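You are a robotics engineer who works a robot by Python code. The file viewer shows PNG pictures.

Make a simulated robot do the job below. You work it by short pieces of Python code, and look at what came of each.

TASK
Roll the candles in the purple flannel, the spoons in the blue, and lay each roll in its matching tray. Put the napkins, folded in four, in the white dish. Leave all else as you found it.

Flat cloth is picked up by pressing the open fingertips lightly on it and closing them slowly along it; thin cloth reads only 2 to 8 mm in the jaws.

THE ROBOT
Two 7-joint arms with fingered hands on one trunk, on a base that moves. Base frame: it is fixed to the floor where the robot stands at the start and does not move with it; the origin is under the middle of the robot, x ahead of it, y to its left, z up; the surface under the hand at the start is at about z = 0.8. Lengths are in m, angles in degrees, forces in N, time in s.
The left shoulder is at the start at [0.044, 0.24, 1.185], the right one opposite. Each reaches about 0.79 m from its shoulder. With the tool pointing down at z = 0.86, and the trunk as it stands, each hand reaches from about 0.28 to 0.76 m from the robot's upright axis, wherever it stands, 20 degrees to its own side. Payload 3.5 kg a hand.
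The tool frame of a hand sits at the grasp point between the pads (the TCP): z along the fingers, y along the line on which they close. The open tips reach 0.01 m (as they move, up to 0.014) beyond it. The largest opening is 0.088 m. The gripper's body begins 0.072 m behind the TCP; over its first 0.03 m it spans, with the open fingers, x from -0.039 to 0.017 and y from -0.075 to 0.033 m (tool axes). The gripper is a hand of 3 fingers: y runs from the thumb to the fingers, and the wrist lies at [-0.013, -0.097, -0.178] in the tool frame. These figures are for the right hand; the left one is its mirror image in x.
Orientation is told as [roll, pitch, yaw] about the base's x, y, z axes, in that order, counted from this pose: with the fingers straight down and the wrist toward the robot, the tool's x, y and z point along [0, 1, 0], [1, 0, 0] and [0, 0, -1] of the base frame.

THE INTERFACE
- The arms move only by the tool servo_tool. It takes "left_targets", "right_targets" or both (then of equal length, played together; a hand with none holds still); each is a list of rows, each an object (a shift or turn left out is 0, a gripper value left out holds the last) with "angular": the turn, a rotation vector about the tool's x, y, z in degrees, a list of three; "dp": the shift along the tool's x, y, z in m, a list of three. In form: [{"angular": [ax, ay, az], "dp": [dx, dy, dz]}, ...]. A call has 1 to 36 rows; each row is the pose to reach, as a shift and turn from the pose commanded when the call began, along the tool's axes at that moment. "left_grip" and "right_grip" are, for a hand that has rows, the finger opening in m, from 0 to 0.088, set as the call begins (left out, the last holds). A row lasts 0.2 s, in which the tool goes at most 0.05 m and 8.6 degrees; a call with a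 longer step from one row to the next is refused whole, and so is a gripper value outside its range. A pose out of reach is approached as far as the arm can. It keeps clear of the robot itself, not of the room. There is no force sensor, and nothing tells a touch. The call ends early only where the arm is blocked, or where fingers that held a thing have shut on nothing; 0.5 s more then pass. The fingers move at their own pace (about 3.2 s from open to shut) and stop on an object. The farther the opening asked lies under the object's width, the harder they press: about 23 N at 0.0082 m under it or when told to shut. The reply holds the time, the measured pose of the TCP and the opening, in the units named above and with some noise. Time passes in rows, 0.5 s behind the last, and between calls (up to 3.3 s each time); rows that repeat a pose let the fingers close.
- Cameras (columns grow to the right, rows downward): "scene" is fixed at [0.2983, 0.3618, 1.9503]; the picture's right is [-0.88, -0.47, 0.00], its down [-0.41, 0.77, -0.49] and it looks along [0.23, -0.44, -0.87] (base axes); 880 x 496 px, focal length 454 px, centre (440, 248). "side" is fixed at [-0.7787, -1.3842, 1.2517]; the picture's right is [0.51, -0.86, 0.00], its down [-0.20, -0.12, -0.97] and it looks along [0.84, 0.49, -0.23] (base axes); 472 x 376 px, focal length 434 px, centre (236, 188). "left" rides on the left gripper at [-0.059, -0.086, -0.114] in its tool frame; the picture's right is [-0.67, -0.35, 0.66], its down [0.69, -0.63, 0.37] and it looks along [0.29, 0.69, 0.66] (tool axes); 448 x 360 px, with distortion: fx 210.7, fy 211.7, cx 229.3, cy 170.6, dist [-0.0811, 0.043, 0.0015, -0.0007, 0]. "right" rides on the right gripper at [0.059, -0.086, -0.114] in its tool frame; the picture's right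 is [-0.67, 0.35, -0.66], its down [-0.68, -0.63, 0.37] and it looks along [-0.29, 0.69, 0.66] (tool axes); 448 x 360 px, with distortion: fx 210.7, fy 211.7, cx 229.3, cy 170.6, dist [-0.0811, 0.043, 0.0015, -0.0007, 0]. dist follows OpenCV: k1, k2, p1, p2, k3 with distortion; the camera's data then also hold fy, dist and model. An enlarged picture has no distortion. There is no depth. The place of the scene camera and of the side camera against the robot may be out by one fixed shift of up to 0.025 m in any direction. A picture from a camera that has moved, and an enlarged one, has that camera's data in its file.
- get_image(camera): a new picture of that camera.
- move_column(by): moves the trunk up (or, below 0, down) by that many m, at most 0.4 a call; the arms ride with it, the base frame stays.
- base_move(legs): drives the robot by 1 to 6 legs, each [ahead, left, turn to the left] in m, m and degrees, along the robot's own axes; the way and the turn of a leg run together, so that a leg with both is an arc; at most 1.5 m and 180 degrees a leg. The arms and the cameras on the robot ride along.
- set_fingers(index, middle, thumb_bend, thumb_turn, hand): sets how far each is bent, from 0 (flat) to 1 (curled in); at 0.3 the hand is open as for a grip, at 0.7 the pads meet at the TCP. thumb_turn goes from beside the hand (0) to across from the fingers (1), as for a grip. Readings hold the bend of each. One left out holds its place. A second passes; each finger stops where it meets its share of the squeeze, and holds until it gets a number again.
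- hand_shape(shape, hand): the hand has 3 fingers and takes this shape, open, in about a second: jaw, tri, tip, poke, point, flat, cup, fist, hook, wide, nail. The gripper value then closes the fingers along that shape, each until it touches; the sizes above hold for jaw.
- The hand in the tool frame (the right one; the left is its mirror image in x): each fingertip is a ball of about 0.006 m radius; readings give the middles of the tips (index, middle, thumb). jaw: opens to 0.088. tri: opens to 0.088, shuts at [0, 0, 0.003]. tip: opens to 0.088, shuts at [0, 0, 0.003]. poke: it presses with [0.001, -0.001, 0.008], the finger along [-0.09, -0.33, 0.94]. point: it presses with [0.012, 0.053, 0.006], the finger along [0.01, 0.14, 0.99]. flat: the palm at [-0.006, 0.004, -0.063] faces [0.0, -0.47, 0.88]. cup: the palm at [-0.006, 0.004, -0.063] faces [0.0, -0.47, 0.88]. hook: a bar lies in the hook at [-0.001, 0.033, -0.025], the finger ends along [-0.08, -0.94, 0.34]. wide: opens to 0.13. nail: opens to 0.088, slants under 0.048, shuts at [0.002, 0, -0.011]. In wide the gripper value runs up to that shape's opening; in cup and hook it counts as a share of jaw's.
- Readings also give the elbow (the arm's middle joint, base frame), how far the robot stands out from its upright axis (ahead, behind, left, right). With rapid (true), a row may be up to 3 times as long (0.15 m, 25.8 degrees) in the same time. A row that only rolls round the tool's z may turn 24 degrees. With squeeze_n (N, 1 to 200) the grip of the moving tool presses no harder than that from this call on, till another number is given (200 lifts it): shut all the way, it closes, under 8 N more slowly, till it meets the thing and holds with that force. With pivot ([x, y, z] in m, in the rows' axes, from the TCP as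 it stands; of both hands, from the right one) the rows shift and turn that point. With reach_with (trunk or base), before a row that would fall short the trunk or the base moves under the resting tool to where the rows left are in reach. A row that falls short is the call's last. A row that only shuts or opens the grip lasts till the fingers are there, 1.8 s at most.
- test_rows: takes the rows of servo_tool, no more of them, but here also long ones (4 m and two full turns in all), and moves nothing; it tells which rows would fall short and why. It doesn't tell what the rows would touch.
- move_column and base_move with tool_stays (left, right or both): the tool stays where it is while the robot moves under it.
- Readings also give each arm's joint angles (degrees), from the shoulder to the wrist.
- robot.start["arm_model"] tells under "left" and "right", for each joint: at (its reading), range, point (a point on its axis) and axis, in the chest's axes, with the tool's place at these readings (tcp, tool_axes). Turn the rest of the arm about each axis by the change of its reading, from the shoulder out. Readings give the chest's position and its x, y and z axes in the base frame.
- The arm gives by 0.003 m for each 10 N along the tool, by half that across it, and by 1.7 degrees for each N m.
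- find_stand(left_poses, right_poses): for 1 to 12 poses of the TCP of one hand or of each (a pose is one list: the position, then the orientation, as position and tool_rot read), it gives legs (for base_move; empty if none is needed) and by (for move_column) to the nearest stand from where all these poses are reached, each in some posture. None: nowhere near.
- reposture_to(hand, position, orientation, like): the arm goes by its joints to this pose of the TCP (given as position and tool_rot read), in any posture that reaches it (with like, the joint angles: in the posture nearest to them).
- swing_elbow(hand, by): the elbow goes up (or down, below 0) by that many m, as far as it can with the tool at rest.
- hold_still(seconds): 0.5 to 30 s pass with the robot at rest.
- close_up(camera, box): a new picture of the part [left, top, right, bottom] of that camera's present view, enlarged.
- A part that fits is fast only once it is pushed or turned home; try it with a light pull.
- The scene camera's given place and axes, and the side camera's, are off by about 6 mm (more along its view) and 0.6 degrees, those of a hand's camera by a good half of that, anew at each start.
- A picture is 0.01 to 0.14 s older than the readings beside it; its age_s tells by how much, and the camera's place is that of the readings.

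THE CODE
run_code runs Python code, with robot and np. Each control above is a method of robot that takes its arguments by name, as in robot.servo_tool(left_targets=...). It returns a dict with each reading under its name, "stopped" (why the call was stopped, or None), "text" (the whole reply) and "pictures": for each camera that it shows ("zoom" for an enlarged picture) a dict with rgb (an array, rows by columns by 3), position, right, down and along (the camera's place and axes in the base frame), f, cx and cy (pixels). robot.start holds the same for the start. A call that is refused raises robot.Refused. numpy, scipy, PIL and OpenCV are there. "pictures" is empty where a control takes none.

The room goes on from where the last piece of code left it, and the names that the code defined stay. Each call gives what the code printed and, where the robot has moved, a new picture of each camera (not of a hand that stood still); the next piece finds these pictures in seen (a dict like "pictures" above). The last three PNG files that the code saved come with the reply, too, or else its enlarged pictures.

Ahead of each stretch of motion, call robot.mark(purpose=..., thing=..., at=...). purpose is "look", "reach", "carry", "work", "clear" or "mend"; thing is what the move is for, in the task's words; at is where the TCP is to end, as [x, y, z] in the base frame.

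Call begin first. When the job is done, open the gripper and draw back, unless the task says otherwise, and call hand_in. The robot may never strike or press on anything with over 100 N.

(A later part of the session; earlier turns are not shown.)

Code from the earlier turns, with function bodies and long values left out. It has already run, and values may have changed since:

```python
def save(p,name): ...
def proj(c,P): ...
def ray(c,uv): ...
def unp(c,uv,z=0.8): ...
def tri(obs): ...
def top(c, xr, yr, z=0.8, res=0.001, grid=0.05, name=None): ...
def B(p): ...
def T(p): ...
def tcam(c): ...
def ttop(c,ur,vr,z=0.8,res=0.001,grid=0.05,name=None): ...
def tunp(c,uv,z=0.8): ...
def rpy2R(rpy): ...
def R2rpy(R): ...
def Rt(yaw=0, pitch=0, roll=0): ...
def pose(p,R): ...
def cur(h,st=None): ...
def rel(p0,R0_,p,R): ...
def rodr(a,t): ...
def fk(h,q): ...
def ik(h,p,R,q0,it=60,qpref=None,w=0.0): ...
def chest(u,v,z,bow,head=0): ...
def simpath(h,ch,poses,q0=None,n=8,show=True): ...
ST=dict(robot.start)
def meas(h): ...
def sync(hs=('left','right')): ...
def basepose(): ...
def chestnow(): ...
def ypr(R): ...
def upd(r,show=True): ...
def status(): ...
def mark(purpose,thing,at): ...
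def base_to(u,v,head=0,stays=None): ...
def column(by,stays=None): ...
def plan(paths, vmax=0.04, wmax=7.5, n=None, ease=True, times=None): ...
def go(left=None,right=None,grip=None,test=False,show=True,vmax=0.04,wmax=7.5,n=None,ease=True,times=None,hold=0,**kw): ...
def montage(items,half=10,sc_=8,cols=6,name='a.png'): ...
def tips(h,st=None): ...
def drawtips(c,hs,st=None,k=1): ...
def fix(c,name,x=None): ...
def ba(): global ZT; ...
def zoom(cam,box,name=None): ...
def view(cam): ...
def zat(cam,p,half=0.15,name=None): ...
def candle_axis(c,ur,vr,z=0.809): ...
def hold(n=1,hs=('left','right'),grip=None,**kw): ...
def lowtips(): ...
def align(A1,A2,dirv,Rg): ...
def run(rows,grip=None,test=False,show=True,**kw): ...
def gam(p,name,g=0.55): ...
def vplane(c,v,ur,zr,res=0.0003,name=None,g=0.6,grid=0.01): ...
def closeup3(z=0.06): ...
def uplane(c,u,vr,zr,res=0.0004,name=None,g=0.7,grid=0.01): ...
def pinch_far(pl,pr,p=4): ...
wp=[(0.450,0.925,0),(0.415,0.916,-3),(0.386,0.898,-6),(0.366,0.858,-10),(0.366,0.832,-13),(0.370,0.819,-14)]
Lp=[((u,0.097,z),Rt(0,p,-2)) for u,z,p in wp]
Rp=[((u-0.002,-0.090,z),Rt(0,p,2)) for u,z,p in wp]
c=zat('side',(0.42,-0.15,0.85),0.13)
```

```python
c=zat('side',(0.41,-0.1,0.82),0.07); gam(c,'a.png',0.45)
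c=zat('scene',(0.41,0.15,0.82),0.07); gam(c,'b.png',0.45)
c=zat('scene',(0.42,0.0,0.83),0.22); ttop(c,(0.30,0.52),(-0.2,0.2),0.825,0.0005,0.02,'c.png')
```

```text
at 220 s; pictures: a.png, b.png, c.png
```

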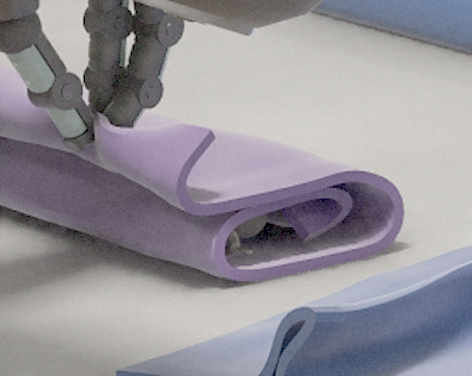

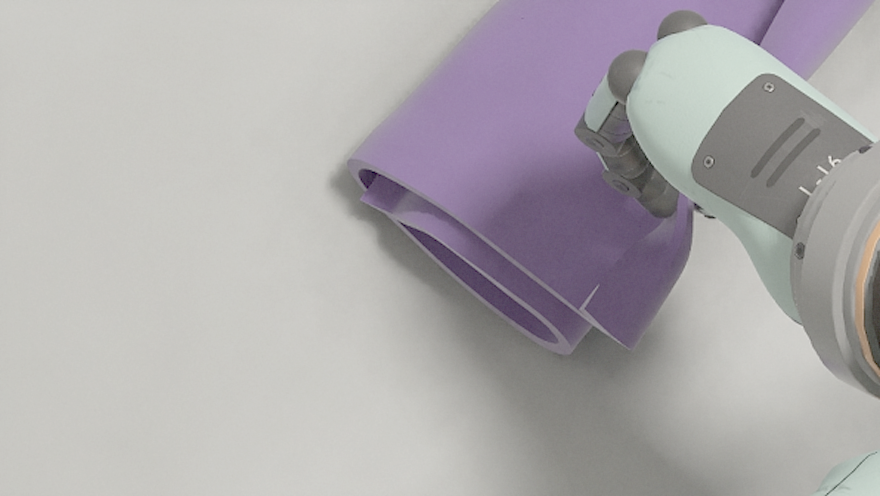

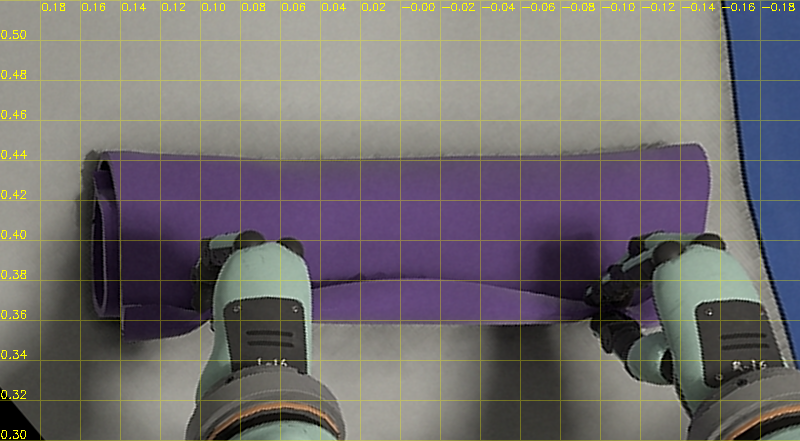

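```python
Lp=[((0.346,0.097,0.843),Rt(0,-10,-2)),((0.339,0.097,0.818),Rt(0,-10,-2))]
Rp=[((0.349,-0.090,0.843),Rt(0,-10,2)),((0.344,-0.090,0.818),Rt(0,-10,2))]
go(Lp,Rp,test=True,vmax=0.014)
mark('work','purple flannel',(0.34,0.0,0.818))
go(Lp,Rp,vmax=0.014)
c=zat('side',(0.42,-0.15,0.85),0.13)
vplane(c,-0.15,(0.30,0.54),(0.79,0.93),0.0003,'a.png')
c=zat('scene',(0.42,0.0,0.83),0.22); ttop(c,(0.30,0.52),(-0.2,0.2),0.825,0.0005,0.02,'b.png')
```

```text
TEST 5 rows: ['every row is in reach']
t 221.7 base [-0.088 -0.014  0.45 ] chest [-0.061 -0.012  1.121] bow 10.1 out [0.46, 0.26, 0.48, 0.44]
  left [0.3391 0.0968 0.8177] ypr [  0.  -10.1  -1.9] dev [ 0.1 -0.2 -0.3] gap 0.0 bend [0.7, 0.72, 0.67, 1.0] q [61, 51, -78, 134, 47, -110, 133] elb [0.21 0.4  1.01]
  right [ 0.3437 -0.0901  0.8176] ypr [ -0.1 -10.    1.7] dev [-0.3 -0.1 -0.4] gap 0.0 bend [0.7, 0.71, 0.69, 1.0] q [60, 44, -74, 131, 49, -116, 133] elb [ 0.22 -0.4   0.98]
at 222 s; pictures: scene, right, left, side, a.png, b.png
```

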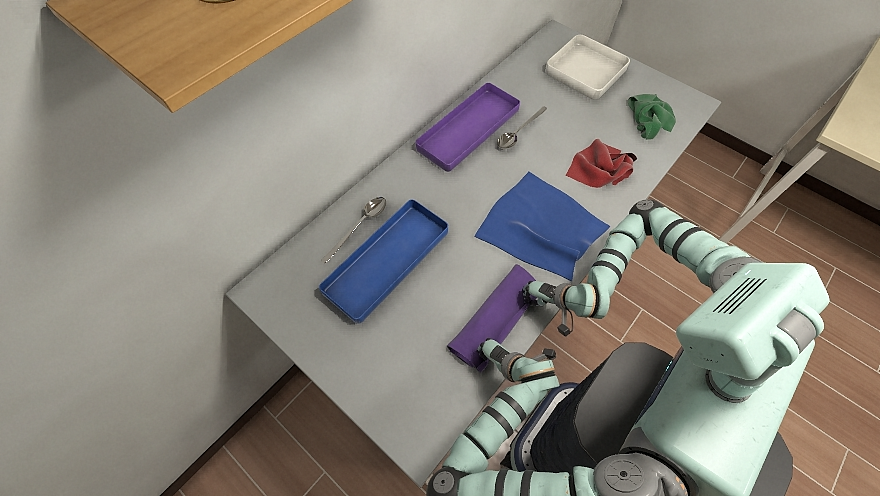

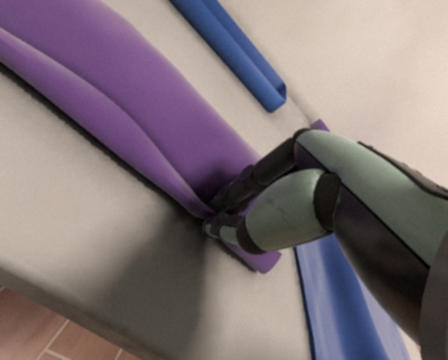

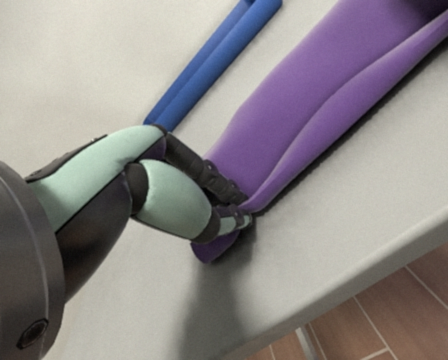

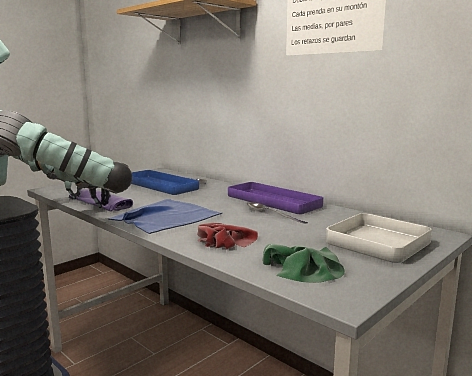

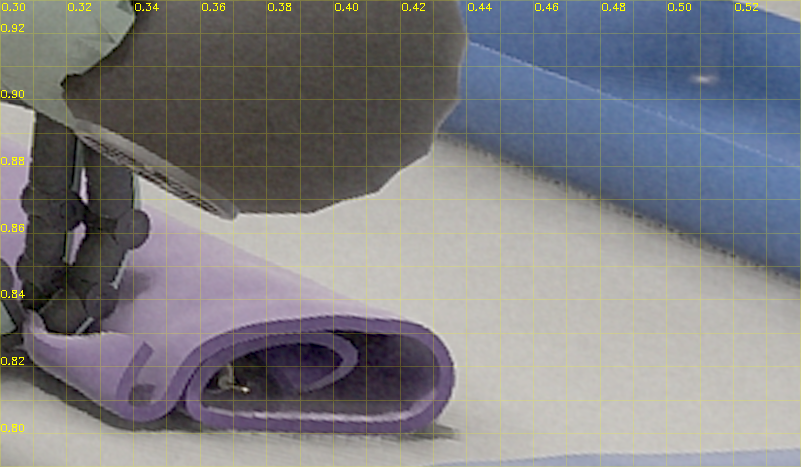

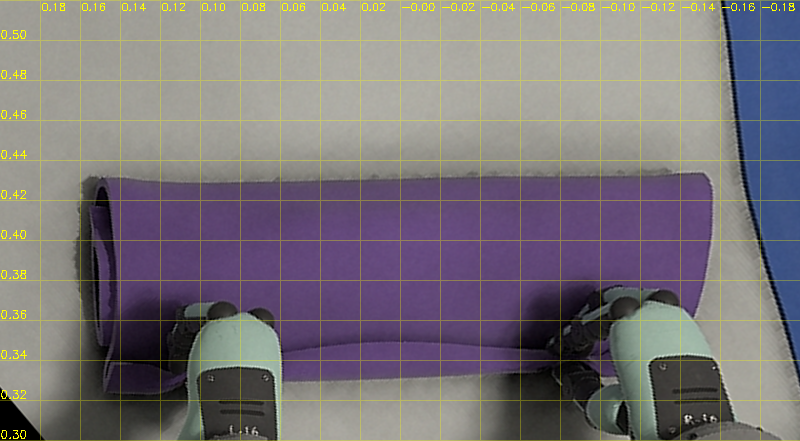

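```python
mark('clear','purple flannel',(0.335,0.0,0.87))
Lp=[((0.331,0.097,0.820),Rt(0,-9,-2)),((0.323,0.097,0.832),Rt(0,-6,-2)),((0.335,0.095,0.872),Rt(0,0,-2))]
Rp=[((0.336,-0.090,0.820),Rt(0,-9,2)),((0.328,-0.090,0.832),Rt(0,-6,2)),((0.340,-0.090,0.872),Rt(0,0,2))]
go(Lp,Rp,test=True,times=[2,2,3],n=7)
go(Lp,Rp,grip=0.022,times=[2,2,3],n=7)
c=zat('side',(0.40,-0.15,0.85),0.13)
vplane(c,-0.15,(0.28,0.52),(0.79,0.93),0.0003,'a.png')
c=zat('scene',(0.40,0.0,0.83),0.22); ttop(c,(0.28,0.50),(-0.2,0.2),0.82,0.0005,0.02,'b.png')
```

```text
TEST 7 rows: ['every row is in reach']
t 223.6 base [-0.088 -0.014  0.45 ] chest [-0.06  -0.012  1.12 ] bow 10.1 out [0.47, 0.26, 0.47, 0.45]
  left [0.3344 0.0946 0.8716] ypr [ 0.  -0.1 -2.3] dev [-0.6 -0.4 -0.4] gap 0.0225 bend [0.6, 0.6, 0.6, 1.0] q [70, 54, -69, 136, 73, -112, 131] elb [0.23 0.4  1.06]
  right [ 0.339  -0.0906  0.8715] ypr [-0.2 -0.1  2. ] dev [-1.  -0.6 -0.5] gap 0.0233 bend [0.6, 0.6, 0.59, 1.0] q [67, 47, -65, 133, 75, -121, 133] elb [ 0.24 -0.4   1.02]
at 224 s; pictures: scene, right, left, side, a.png, b.png
```

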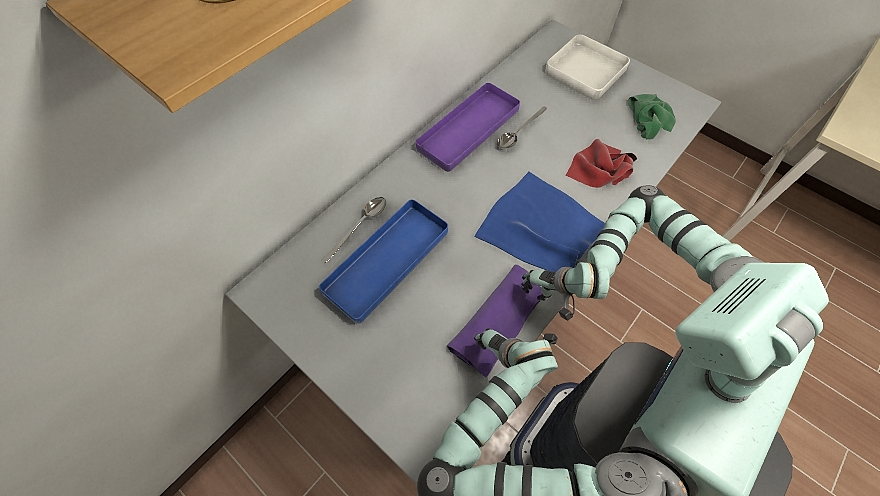

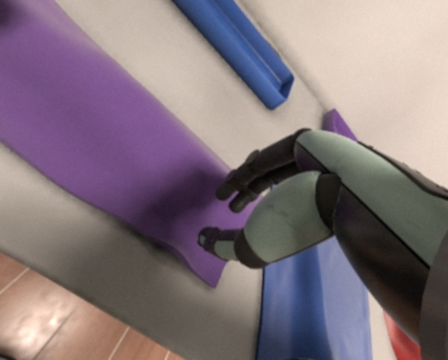

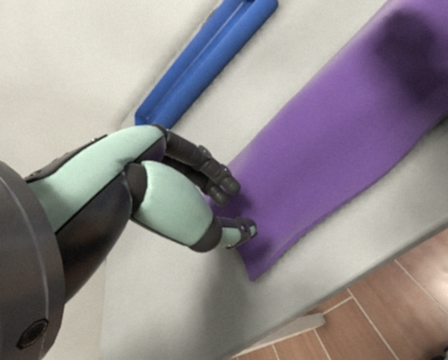

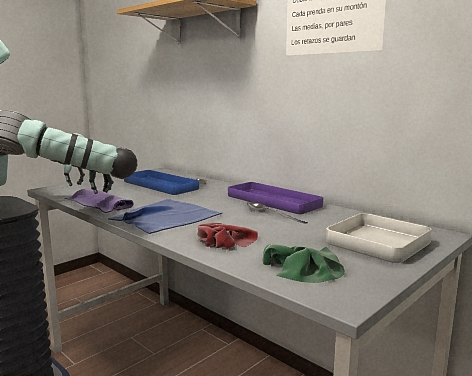

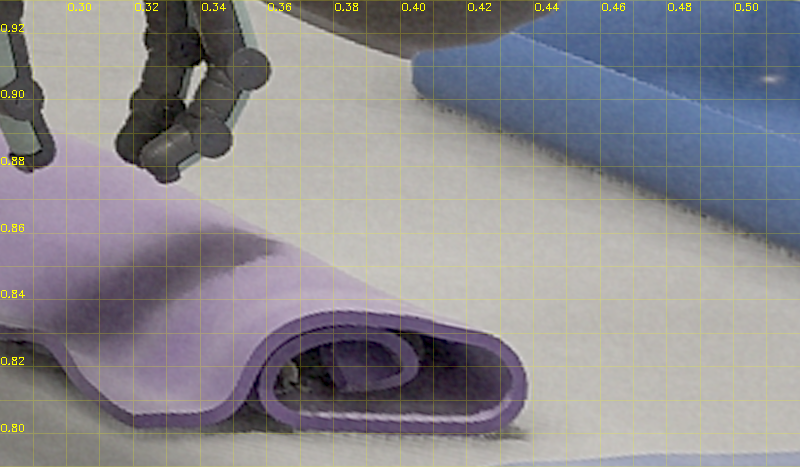

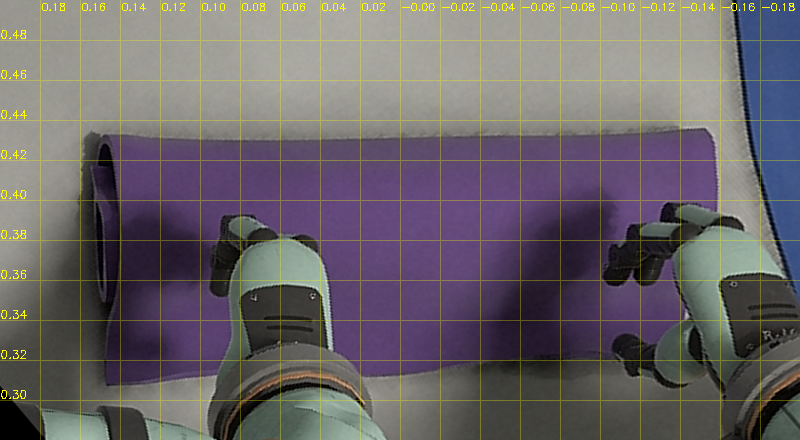

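```python
c=zat('scene',(0.83,-0.5,0.83),0.25); ttop(c,(0.66,1.0),(-0.76,-0.24),0.835,0.0006,0.02,'a.png')
c=zat('side',(0.86,-0.5,0.83),0.22); ttop(c,(0.66,1.0),(-0.76,-0.24),0.835,0.0006,0.02,'b.png'); save(c,'c.png')
```

```text
at 224 s; pictures: a.png, b.png, c.png
```

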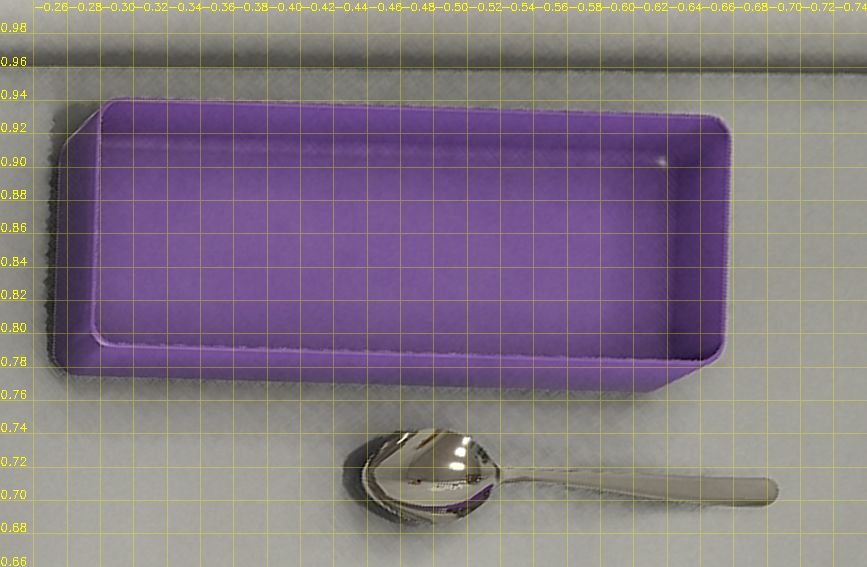

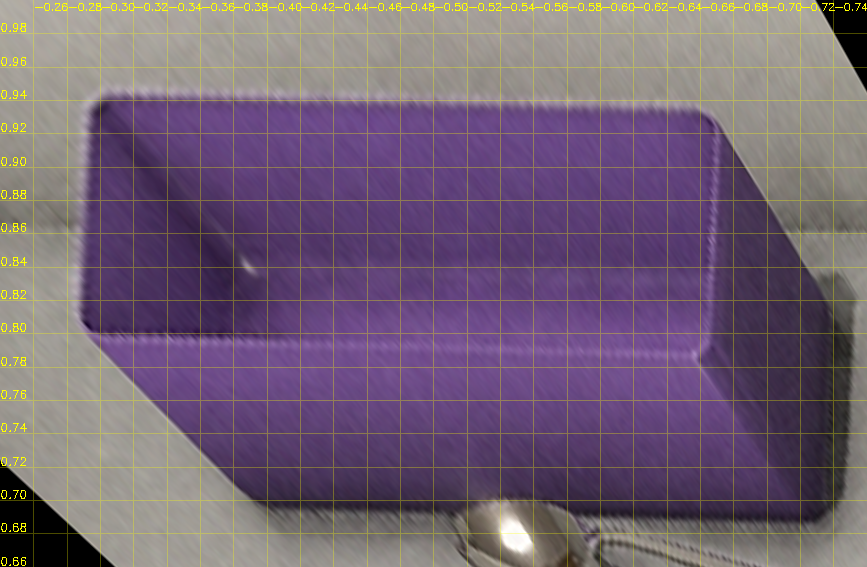

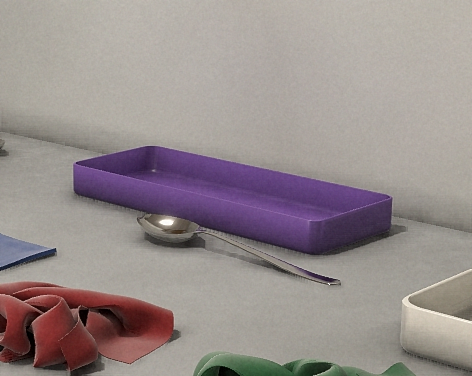

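```python
for bu,cz,bow,cu in [(0.03,1.12,10.1,0.028),(0.03,1.09,12.3,0.04),(0.03,1.063,14.5,0.05)]:
    print('---',bu,cz)
    for h,s in (('left',1),('right',-1)):
        q=simpath(h,chestnow(),[((0.39,s*0.09,0.81),Rt(0,4,-2*s)),((0.42,s*0.09,0.90),Rt(0,-5,-2*s)),((0.60,s*0.09-0.014,0.93),Rt(0,-25,-2*s))],ST[h+'_joint angles'],show=False)
        ch=chest(bu+cu,-0.484,cz,bow)
        simpath(h,ch,[((0.72,-0.484+s*0.09,0.92),Rt(0,-25,-2*s)),((0.885,-0.484+s*0.09,0.89),Rt(0,-30,-2*s)),((0.855,-0.484+s*0.09,0.83),Rt(0,-25,-2*s))],q)
```

```text
--- 0.03 1.12
left [ 0.72  -0.394  0.92 ] q [ 77.  41. -66.  87.  38. -72.  98.] err 0.000 0.0 worst 0.000 elbow [ 0.39 -0.14  1.06] wrist [ 0.56 -0.38  1.04]
left [ 0.885 -0.394  0.89 ] q [ 90.  13. -91.  16.  39. -20.  82.] err 0.030 2.4 worst 0.030 elbow [ 0.41 -0.3   1.06] wrist [ 0.68 -0.37  0.99]
left [ 0.855 -0.394  0.83 ] q [ 86.  12. -88.  16.  41. -21.  79.] err 0.023 2.0 worst 0.029 elbow [ 0.4  -0.3   1.04] wrist [ 0.67 -0.37  0.95]
right [ 0.72  -0.574  0.92 ] q [ 74.  39. -61.  87.  37. -74.  95.] err 0.000 0.0 worst 0.000 elbow [ 0.39 -0.83  1.04] wrist [ 0.56 -0.59  1.04]
right [ 0.885 -0.574  0.89 ] q [  96.   11. -141.   15.   78.  -13.   92.] err 0.034 1.2 worst 0.034 elbow [ 0.41 -0.67  1.07] wrist [ 0.68 -0.61  0.99]
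right [ 0.855 -0.574  0.83 ] q [  92.   10. -140.   16.   81.  -14.   88.] err 0.027 0.6 worst 0.032 elbow [ 0.41 -0.67  1.05] wrist [ 0.67 -0.61  0.95]
--- 0.03 1.09
left [ 0.72  -0.394  0.92 ] q [ 81.  44. -63.  92.  43. -78.  98.] err 0.000 0.0 worst 0.000 elbow [ 0.4  -0.13  1.04] wrist [ 0.56 -0.38  1.04]
left [ 0.885 -0.394  0.89 ] q [ 94.  16. -84.  19.  44. -25.  74.] err 0.013 1.3 worst 0.013 elbow [ 0.43 -0.29  1.05] wrist [ 0.7  -0.37  0.99]
left [ 0.855 -0.394  0.83 ] q [ 91.  10. -90.  11.  59. -22.  64.] err 0.003 0.4 worst 0.011 elbow [ 0.42 -0.31  1.02] wrist [ 0.69 -0.37  0.95]
right [ 0.72  -0.574  0.92 ] q [ 78.  42. -59.  92.  42. -79.  95.] err 0.000 0.0 worst 0.000 elbow [ 0.4  -0.83  1.02] wrist [ 0.56 -0.59  1.04]
right [ 0.885 -0.574  0.89 ] q [  97.   14. -102.   16.   61.  -21.   73.] err 0.014 0.7 worst 0.014 elbow [ 0.43 -0.67  1.05] wrist [ 0.7  -0.6   0.99]
right [ 0.855 -0.574  0.83 ] q [ 91.  10. -93.  11.  61. -22.  64.] err 0.004 0.4 worst 0.011 elbow [ 0.42 -0.65  1.02] wrist [ 0.69 -0.59  0.95]
--- 0.03 1.063
left [ 0.72  -0.394  0.92 ] q [ 84.  46. -61.  96.  47. -83.  98.] err 0.000 0.0 worst 0.000 elbow [ 0.41 -0.13  1.02] wrist [ 0.56 -0.38  1.04]
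left [ 0.885 -0.394  0.89 ] q [ 97.  16. -68.  18.  43. -29.  61.] err 0.000 0.0 worst 0.000 elbow [ 0.44 -0.3   1.03] wrist [ 0.71 -0.38  1.  ]
left [ 0.855 -0.394  0.83 ] q [ 90.  22. -68.  35.  38. -38.  73.] err 0.000 0.0 worst 0.000 elbow [ 0.44 -0.26  1.  ] wrist [ 0.69 -0.38  0.95]
right [ 0.72  -0.574  0.92 ] q [ 81.  44. -56.  96.  46. -84.  95.] err 0.000 0.0 worst 0.000 elbow [ 0.41 -0.84  1.  ] wrist [ 0.56 -0.59  1.04]
right [ 0.885 -0.574  0.89 ] q [ 97.  15. -64.  17.  41. -30.  59.] err 0.000 0.0 worst 0.000 elbow [ 0.44 -0.67  1.03] wrist [ 0.71 -0.59  1.  ]
right [ 0.855 -0.574  0.83 ] q [ 89.  21. -64.  35.  36. -39.  71.] err 0.000 0.0 worst 0.000 elbow [ 0.43 -0.71  1.  ] wrist [ 0.69 -0.59  0.95]
at 224 s; pictures: none, as the robot has not moved
```

```python
mark('reach','candle roll',(0.39,0.0,0.813))
L=Rt(0,3,-2); R_=Rt(0,3,2)
go([((0.385,0.09,0.862),L),((0.388,0.088,0.830),L),((0.388,0.088,0.8125),L)],[((0.388,-0.090,0.862),R_),((0.391,-0.09,0.830),R_),((0.391,-0.09,0.8128),R_)],grip=0.088,vmax=0.02)
lowtips()
c=zat('side',(0.40,-0.15,0.85),0.13)
vplane(c,-0.15,(0.28,0.52),(0.79,0.93),0.0003,'a.png')
c=zat('scene',(0.40,0.0,0.83),0.22); ttop(c,(0.28,0.50),(-0.2,0.2),0.82,0.0005,0.02,'b.png')
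```

```text
t 225.5 base [-0.088 -0.014  0.45 ] chest [-0.06  -0.012  1.12 ] bow 10.1 out [0.54, 0.26, 0.46, 0.44]
  left [0.3877 0.0877 0.8128] ypr [ 0.   2.8 -2.1] dev [-0.3 -0.3  0.3] gap 0.0874 bend [0.3, 0.3, 0.3, 0.97] q [65, 49, -70, 119, 63, -98, 116] elb [0.23 0.39 1.02]
  right [ 0.3907 -0.091   0.8128] ypr [-0.2  2.7  1.8] dev [-0.3 -1.   0. ] gap 0.0869 bend [0.3, 0.3, 0.3, 0.97] q [62, 43, -64, 117, 63, -104, 116] elb [ 0.23 -0.39  1.  ]
left [[0.4369, 0.083, 0.809], [0.4373, 0.0969, 0.8072], [0.3381, 0.0878, 0.8137]]
right [[0.44, -0.0855, 0.8074], [0.4398, -0.1009, 0.8068], [0.3418, -0.0906, 0.8145]]
at 226 s; pictures: scene, right, left, side, a.png, b.png
```

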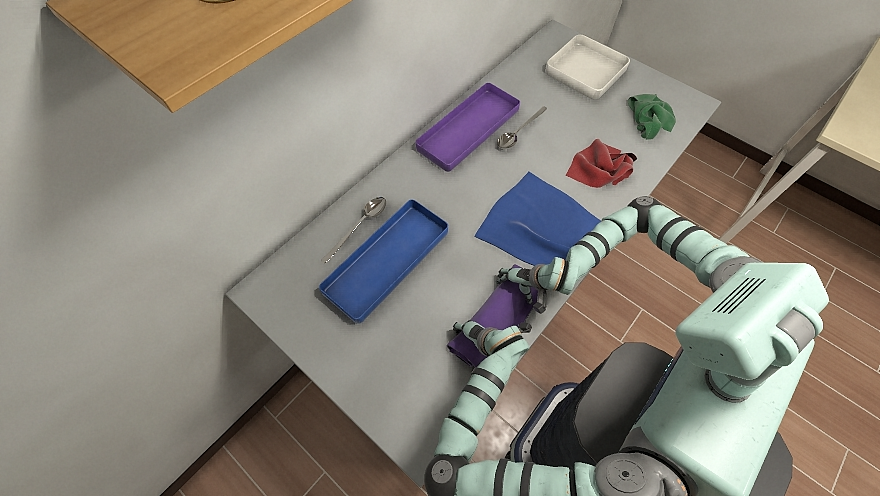

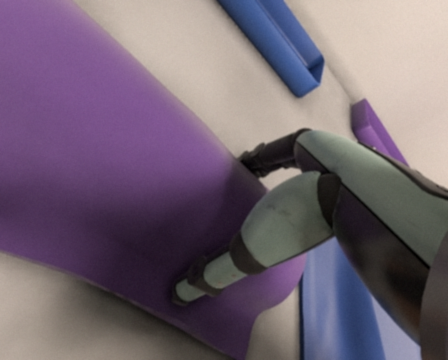

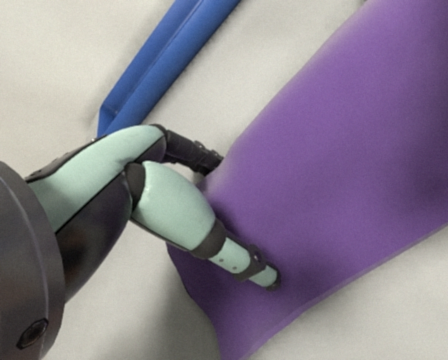

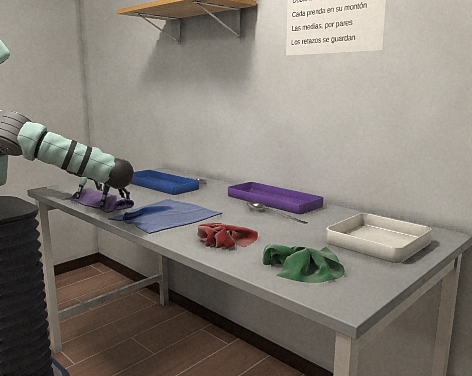

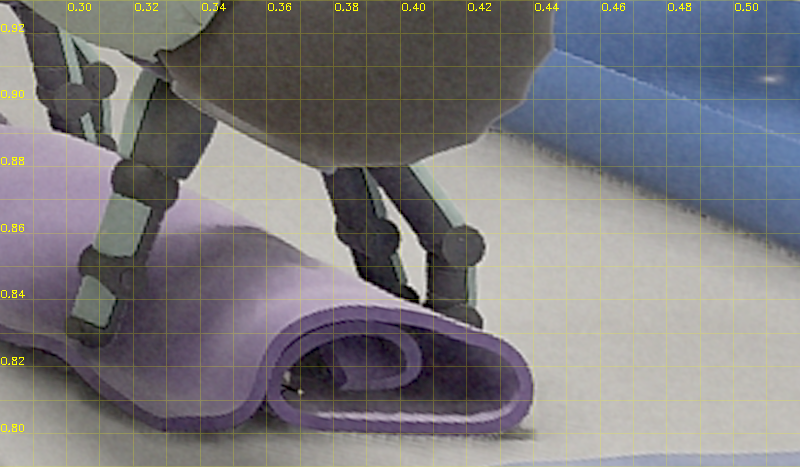

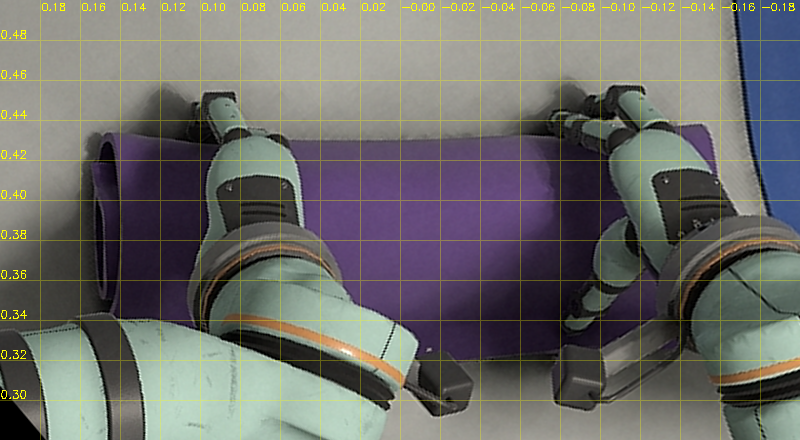

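```python
go([((0.388,0.088,0.8138),Rt(0,2,-2))],[((0.391,-0.09,0.8140),Rt(0,2,2))],grip=0.0,squeeze_n=16,n=9,ease=False)
lowtips()
c=zat('side',(0.40,-0.15,0.85),0.13)
vplane(c,-0.15,(0.28,0.52),(0.79,0.93),0.0003,'a.png')
c=zat('scene',(0.40,0.0,0.83),0.22); ttop(c,(0.28,0.50),(-0.2,0.2),0.82,0.0005,0.02,'b.png')
c=zat('scene',(0.39,0.15,0.82),0.07); gam(c,'c.png',0.45)
```

```text
t 228.4 base [-0.088 -0.014  0.45 ] chest [-0.06  -0.012  1.12 ] bow 10.1 out [0.53, 0.26, 0.46, 0.44]
  left [0.3873 0.0876 0.813 ] ypr [ 0.   2.2 -2.1] dev [-0.7 -0.4 -0.8] gap 0.0447 bend [0.51, 0.56, 0.46, 0.99] q [65, 49, -70, 119, 62, -98, 116] elb [0.23 0.39 1.02]
  right [ 0.391  -0.0906  0.8134] ypr [-0.2  1.9  2. ] dev [ 0.  -0.6 -0.6] gap 0.0454 bend [0.54, 0.58, 0.43, 0.99] q [62, 43, -64, 117, 62, -104, 116] elb [ 0.23 -0.39  0.99]
left [[0.4139, 0.0825, 0.8088], [0.4079, 0.0966, 0.8082], [0.3509, 0.0873, 0.8126]]
right [[0.4154, -0.0848, 0.81], [0.4102, -0.0995, 0.8083], [0.3519, -0.0898, 0.8129]]
at 231 s; pictures: scene, right, left, side, a.png, b.png, c.png
```

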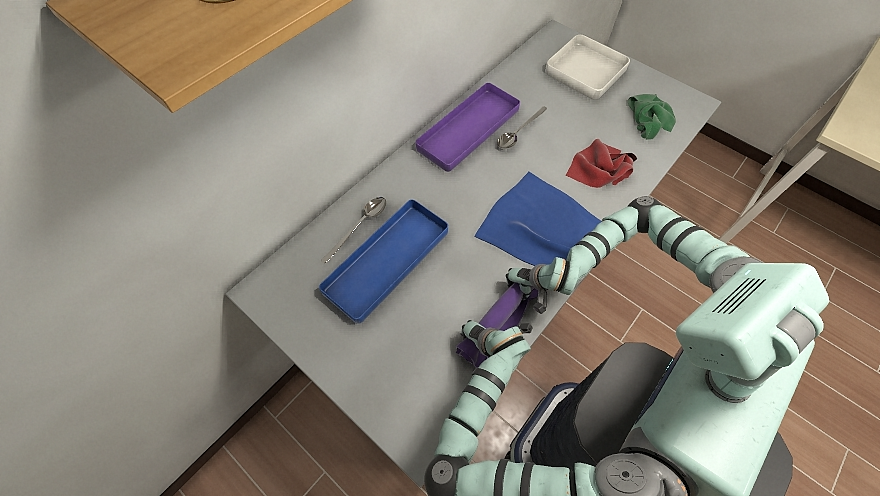

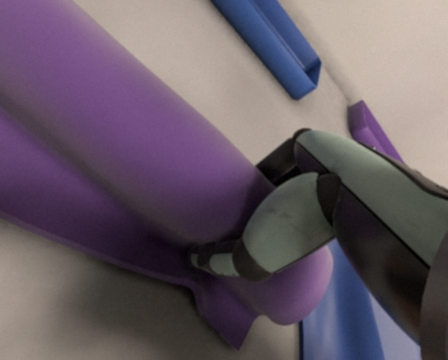

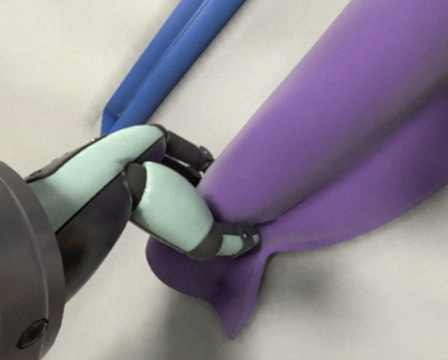

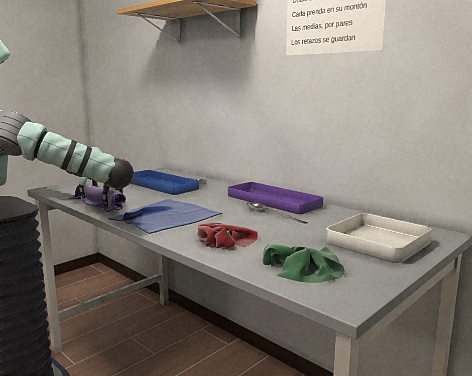

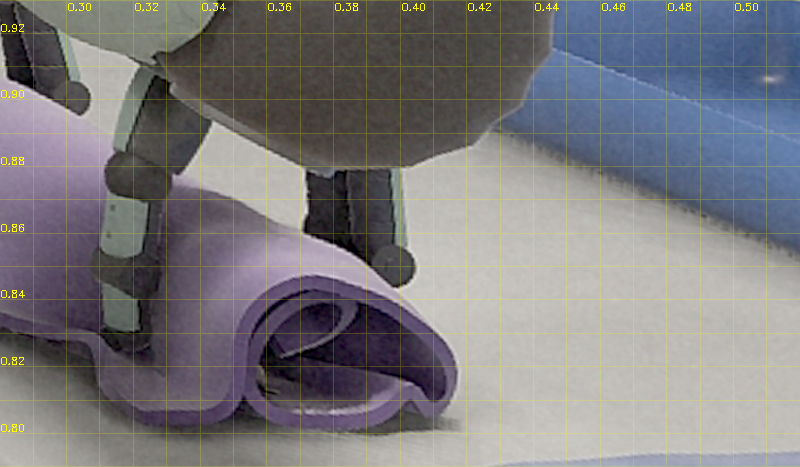

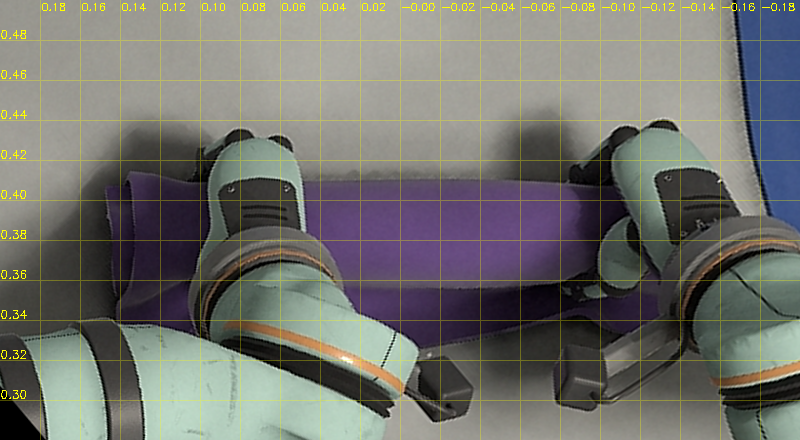

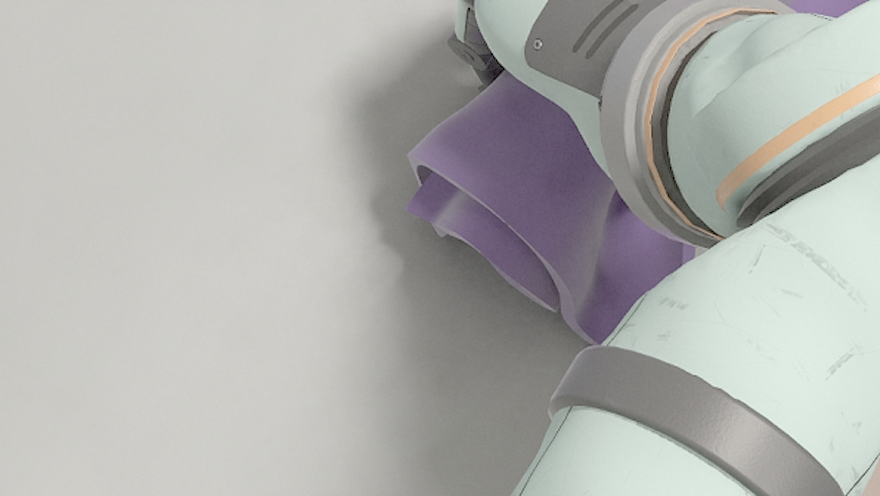

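```python
mark('carry','candle roll',(0.862,-0.484,0.83))
go([((0.388,0.088,0.845),Rt(0,0,-2))],[((0.391,-0.09,0.845),Rt(0,0,2))],n=5)
c=zat('side',(0.40,-0.15,0.85),0.13)
vplane(c,-0.15,(0.28,0.52),(0.79,0.93),0.0003,'a.png')
gam(view('left'),'b.png'); gam(view('right'),'c.png')
```

```text
t 232.7 base [-0.089 -0.014  0.45 ] chest [-0.06  -0.012  1.12 ] bow 10.2 out [0.51, 0.26, 0.46, 0.44]
  left [0.3879 0.0873 0.8448] ypr [ 0.   0.2 -2.1] dev [-0.1 -0.7 -0.2] gap 0.0168 bend [0.66, 0.65, 0.55, 1.0] q [68, 50, -68, 123, 66, -102, 119] elb [0.23 0.39 1.03]
  right [ 0.3914 -0.0909  0.8443] ypr [-0.1  0.   1.9] dev [ 0.4 -0.9 -0.7] gap 0.0082 bend [0.71, 0.72, 0.55, 1.0] q [64, 45, -63, 121, 66, -109, 119] elb [ 0.24 -0.39  1.01]
at 233 s; pictures: scene, right, left, side, a.png, b.png, c.png
```

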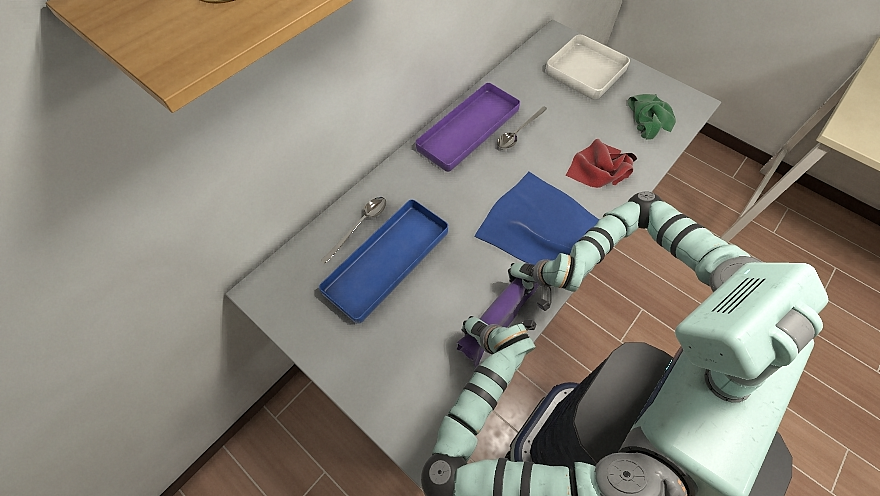

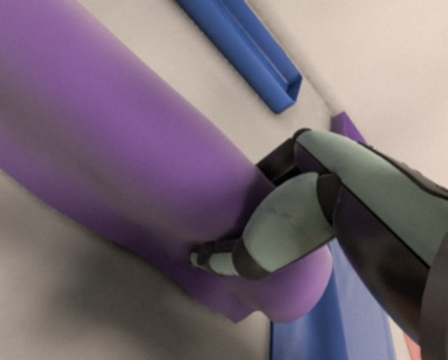

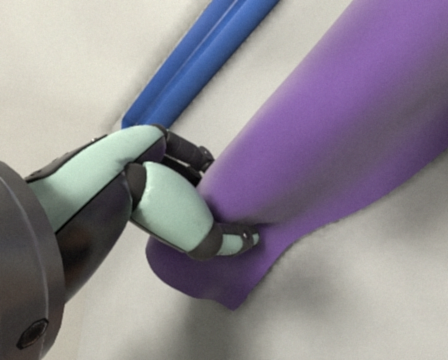

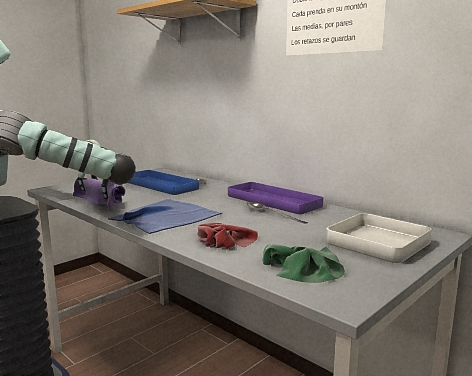

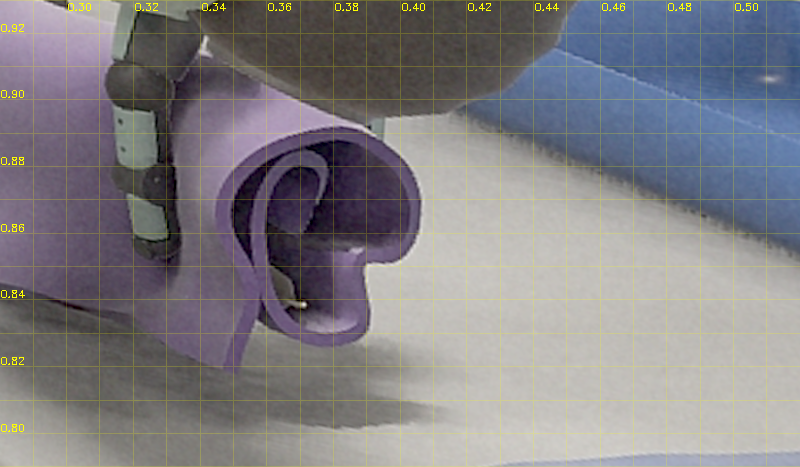

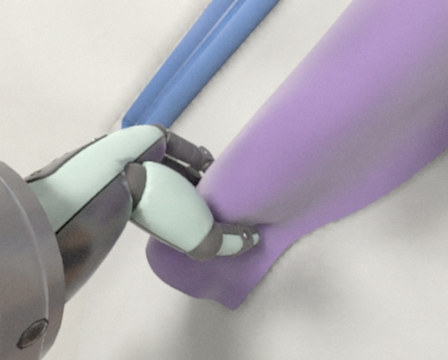

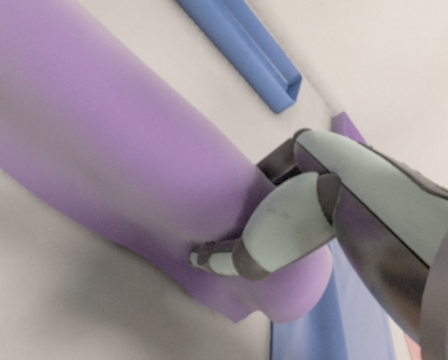

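```python
def trayposes(s): return [((0.893,-0.484+s*0.089,0.875),Rt(-1.4,-28,-2*s)),((0.891,-0.484+s*0.089,0.842),Rt(-1.4,-26,-2*s)),((0.872,-0.484+s*0.089,0.829),Rt(-1.4,-22,-2*s))]
r=robot.find_stand(left_poses=[pose(*p) for p in trayposes(1)],right_poses=[pose(*p) for p in trayposes(-1)]); print(r['text'][:400])
for bu,cz,bow,cu in [(0.025,1.04,16.3,0.06),(0.025,1.02,17.8,0.068),(0.025,1.0,19.3,0.075)]:
    print('---',bu,cz)
    for h,s in (('left',1),('right',-1)):
        q=simpath(h,chestnow(),[((0.42,s*0.09,0.90),Rt(0,-5,-2*s)),((0.60,s*0.09-0.014,0.96),Rt(0,-25,-2*s))],ST[h+'_joint angles'],show=False)
        ch=chest(bu+cu,-0.484,cz,bow)
        simpath(h,ch,[((0.72,-0.484+s*0.09,0.90),Rt(0,-25,-2*s))]+trayposes(s),q)
```

```text
legs: [[0.225, -0.45, 0.0]]
by: -0.1
--- 0.025 1.04
left [ 0.72  -0.394  0.9  ] q [ 85.  46. -59.  97.  48. -85.  98.] err 0.000 0.0 worst 0.000 elbow [ 0.42 -0.13  0.99] wrist [ 0.56 -0.38  1.02]
left [ 0.893 -0.395  0.875] q [101.  14. -65.  11.  54. -28.  46.] err 0.003 0.4 worst 0.003 elbow [ 0.44 -0.31  1.02] wrist [ 0.72 -0.37  0.99]
left [ 0.891 -0.395  0.842] q [100.  14. -82.  11.  66. -25.  50.] err 0.007 0.9 worst 0.007 elbow [ 0.44 -0.31  1.  ] wrist [ 0.72 -0.37  0.96]
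left [ 0.872 -0.395  0.829] q [100.  16. -84.  17.  71. -31.  52.] err 0.000 0.0 worst 0.006 elbow [ 0.44 -0.3   1.  ] wrist [ 0.72 -0.37  0.96]
right [ 0.72  -0.574  0.9  ] q [ 81.  44. -54.  97.  46. -86.  95.] err 0.000 0.0 worst 0.000 elbow [ 0.42 -0.84  0.97] wrist [ 0.56 -0.59  1.02]
right [ 0.893 -0.573  0.875] q [101.  13. -63.  11.  47. -30.  54.] err 0.004 0.5 worst 0.004 elbow [ 0.44 -0.65  1.02] wrist [ 0.72 -0.59  0.99]
right [ 0.891 -0.573  0.842] q [100.  13. -85.  12.  63. -27.  59.] err 0.008 1.0 worst 0.008 elbow [ 0.44 -0.65  1.  ] wrist [ 0.72 -0.59  0.96]
right [ 0.872 -0.573  0.829] q [100.  13. -86.  12.  72. -31.  53.] err 0.000 0.0 worst 0.007 elbow [ 0.44 -0.65  1.  ] wrist [ 0.72 -0.59  0.96]
--- 0.025 1.02
left [ 0.72  -0.394  0.9  ] q [ 87.  48. -57. 100.  51. -88.  98.] err 0.000 0.0 worst 0.000 elbow [ 0.43 -0.12  0.98] wrist [ 0.56 -0.38  1.02]
left [ 0.893 -0.395  0.875] q [101.  22. -63.  28.  47. -38.  58.] err 0.000 0.0 worst 0.000 elbow [ 0.46 -0.27  1.  ] wrist [ 0.72 -0.37  0.99]
left [ 0.891 -0.395  0.842] q [100.  18. -63.  21.  49. -34.  53.] err 0.000 0.0 worst 0.000 elbow [ 0.45 -0.29  0.99] wrist [ 0.73 -0.37  0.96]
left [ 0.872 -0.395  0.829] q [ 96.  23. -63.  34.  50. -43.  60.] err 0.000 0.0 worst 0.000 elbow [ 0.45 -0.26  0.98] wrist [ 0.72 -0.37  0.96]
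right [ 0.72  -0.574  0.9  ] q [ 84.  46. -52. 100.  50. -90.  95.] err 0.000 0.0 worst 0.000 elbow [ 0.42 -0.84  0.96] wrist [ 0.56 -0.59  1.02]
right [ 0.893 -0.573  0.875] q [100.  20. -59.  27.  42. -41.  61.] err 0.000 0.0 worst 0.000 elbow [ 0.45 -0.69  0.99] wrist [ 0.72 -0.59  0.99]
right [ 0.891 -0.573  0.842] q [100.  16. -59.  18.  44. -36.  56.] err 0.000 0.0 worst 0.000 elbow [ 0.45 -0.67  0.99] wrist [ 0.73 -0.59  0.96]
right [ 0.872 -0.573  0.829] q [ 96.  22. -58.  33.  45. -47.  63.] err 0.000 0.0 worst 0.000 elbow [ 0.45 -0.7   0.97] wrist [ 0.72 -0.59  0.96]
--- 0.025 1.0
left [ 0.72  -0.394  0.9  ] q [ 90.  49. -55. 102.  54. -92.  98.] err 0.000 0.0 worst 0.000 elbow [ 0.43 -0.12  0.97] wrist [ 0.56 -0.38  1.02]
left [ 0.893 -0.395  0.875] q [102.  26. -61.  37.  47. -44.  61.] err 0.000 0.0 worst 0.000 elbow [ 0.46 -0.25  0.98] wrist [ 0.72 -0.37  0.99]
left [ 0.891 -0.395  0.842] q [100.  24. -62.  33.  47. -42.  60.] err 0.000 0.0 worst 0.000 elbow [ 0.46 -0.26  0.97] wrist [ 0.73 -0.37  0.96]
left [ 0.872 -0.395  0.829] q [ 98.  27. -61.  42.  50. -49.  63.] err 0.000 0.0 worst 0.000 elbow [ 0.46 -0.24  0.96] wrist [ 0.72 -0.37  0.96]
right [ 0.72  -0.574  0.9  ] q [ 87.  47. -50. 101.  53. -94.  95.] err 0.000 0.0 worst 0.000 elbow [ 0.43 -0.84  0.95] wrist [ 0.56 -0.59  1.02]
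right [ 0.893 -0.573  0.875] q [101.  24. -57.  36.  42. -48.  64.] err 0.000 0.0 worst 0.000 elbow [ 0.46 -0.71  0.98] wrist [ 0.72 -0.59  0.99]
right [ 0.891 -0.573  0.842] q [100.  22. -58.  32.  42. -45.  63.] err 0.000 0.0 worst 0.000 elbow [ 0.46 -0.7   0.97] wrist [ 0.73 -0.59  0.96]
right [ 0.872 -0.573  0.829] q [ 97.  25. -57.  41.  45. -53.  66.] err 0.000 0.0 worst 0.000 elbow [ 0.46 -0.72  0.96] wrist [ 0.72 -0.59  0.96]
at 233 s; pictures: scene, side
```

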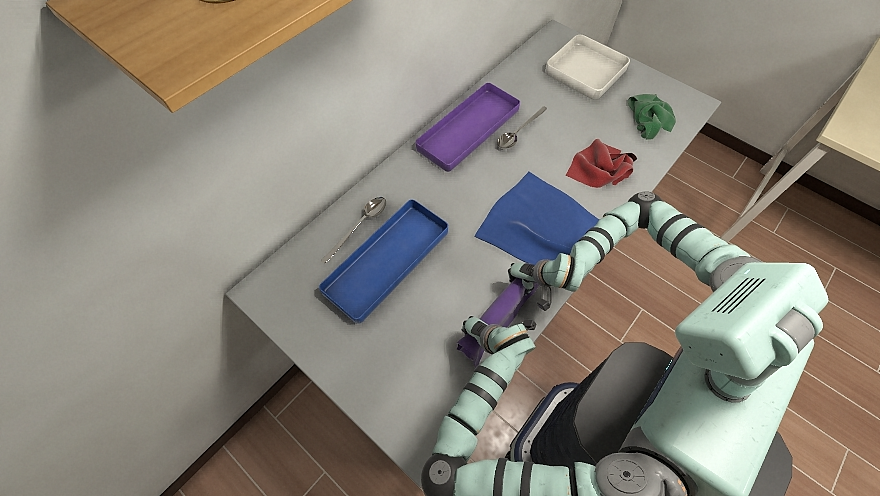

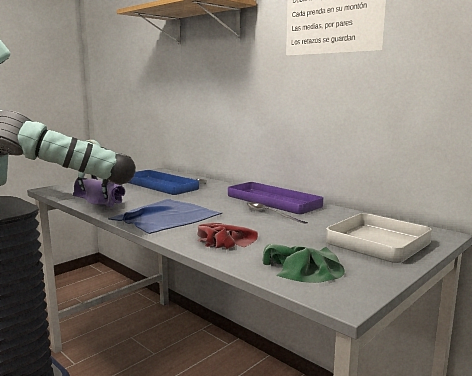

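```python
Lp=[((0.42,0.084,0.92),Rt(0,-6,-2)),((0.60,0.078,1.02),Rt(0,-22,-2))]
Rp=[((0.423,-0.094,0.92),Rt(0,-6,2)),((0.603,-0.100,1.02),Rt(0,-22,2))]
r=go(Lp,Rp,test=True,vmax=0.035)
if 'every row' in r['text']:
    go(Lp,Rp,vmax=0.035)
    base_to(0.025,-0.464,-1.4)
c=zat('side',(0.70,-0.6,1.02),0.2,'a.png')
```

```text
TEST 10 rows: ['every row is in reach']
t 235.9 base [-0.089 -0.014  0.45 ] chest [-0.059 -0.012  1.12 ] bow 10.2 out [0.71, 0.26, 0.41, 0.41]
  left [0.5996 0.0779 1.02  ] ypr [  0.2 -22.1  -2.2] dev [-0.4 -0.1  0. ] gap 0.0155 bend [0.65, 0.65, 0.56, 1.0] q [85, 43, -58, 89, 56, -83, 91] elb [0.28 0.33 1.1 ]
  right [ 0.6026 -0.1009  1.0195] ypr [  0.2 -21.8   1.8] dev [-0.4 -0.9 -0.5] gap 0.0073 bend [0.71, 0.73, 0.55, 1.0] q [82, 41, -53, 88, 55, -85, 88] elb [ 0.28 -0.35  1.09]
t 252.2 base [ 0.015 -0.458 -1.85 ] chest [ 0.044 -0.464  1.12 ] bow 10.2 out [0.71, 0.25, 0.41, 0.41]
  left [ 0.7056 -0.3989  1.0195] ypr [ -2.1 -22.1  -1.9] dev [0. 0. 0.] gap 0.0153 bend [0.65, 0.65, 0.55, 1.0] q [86, 43, -58, 89, 56, -83, 91] elb [ 0.39 -0.13  1.1 ]
  right [ 0.7021 -0.5777  1.0184] ypr [ -2.4 -22.    2. ] dev [0. 0. 0.] gap 0.0061 bend [0.71, 0.73, 0.58, 1.0] q [82, 41, -53, 88, 54, -85, 88] elb [ 0.37 -0.81  1.09]
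at 253 s; pictures: scene, right, left, side, a.png
```

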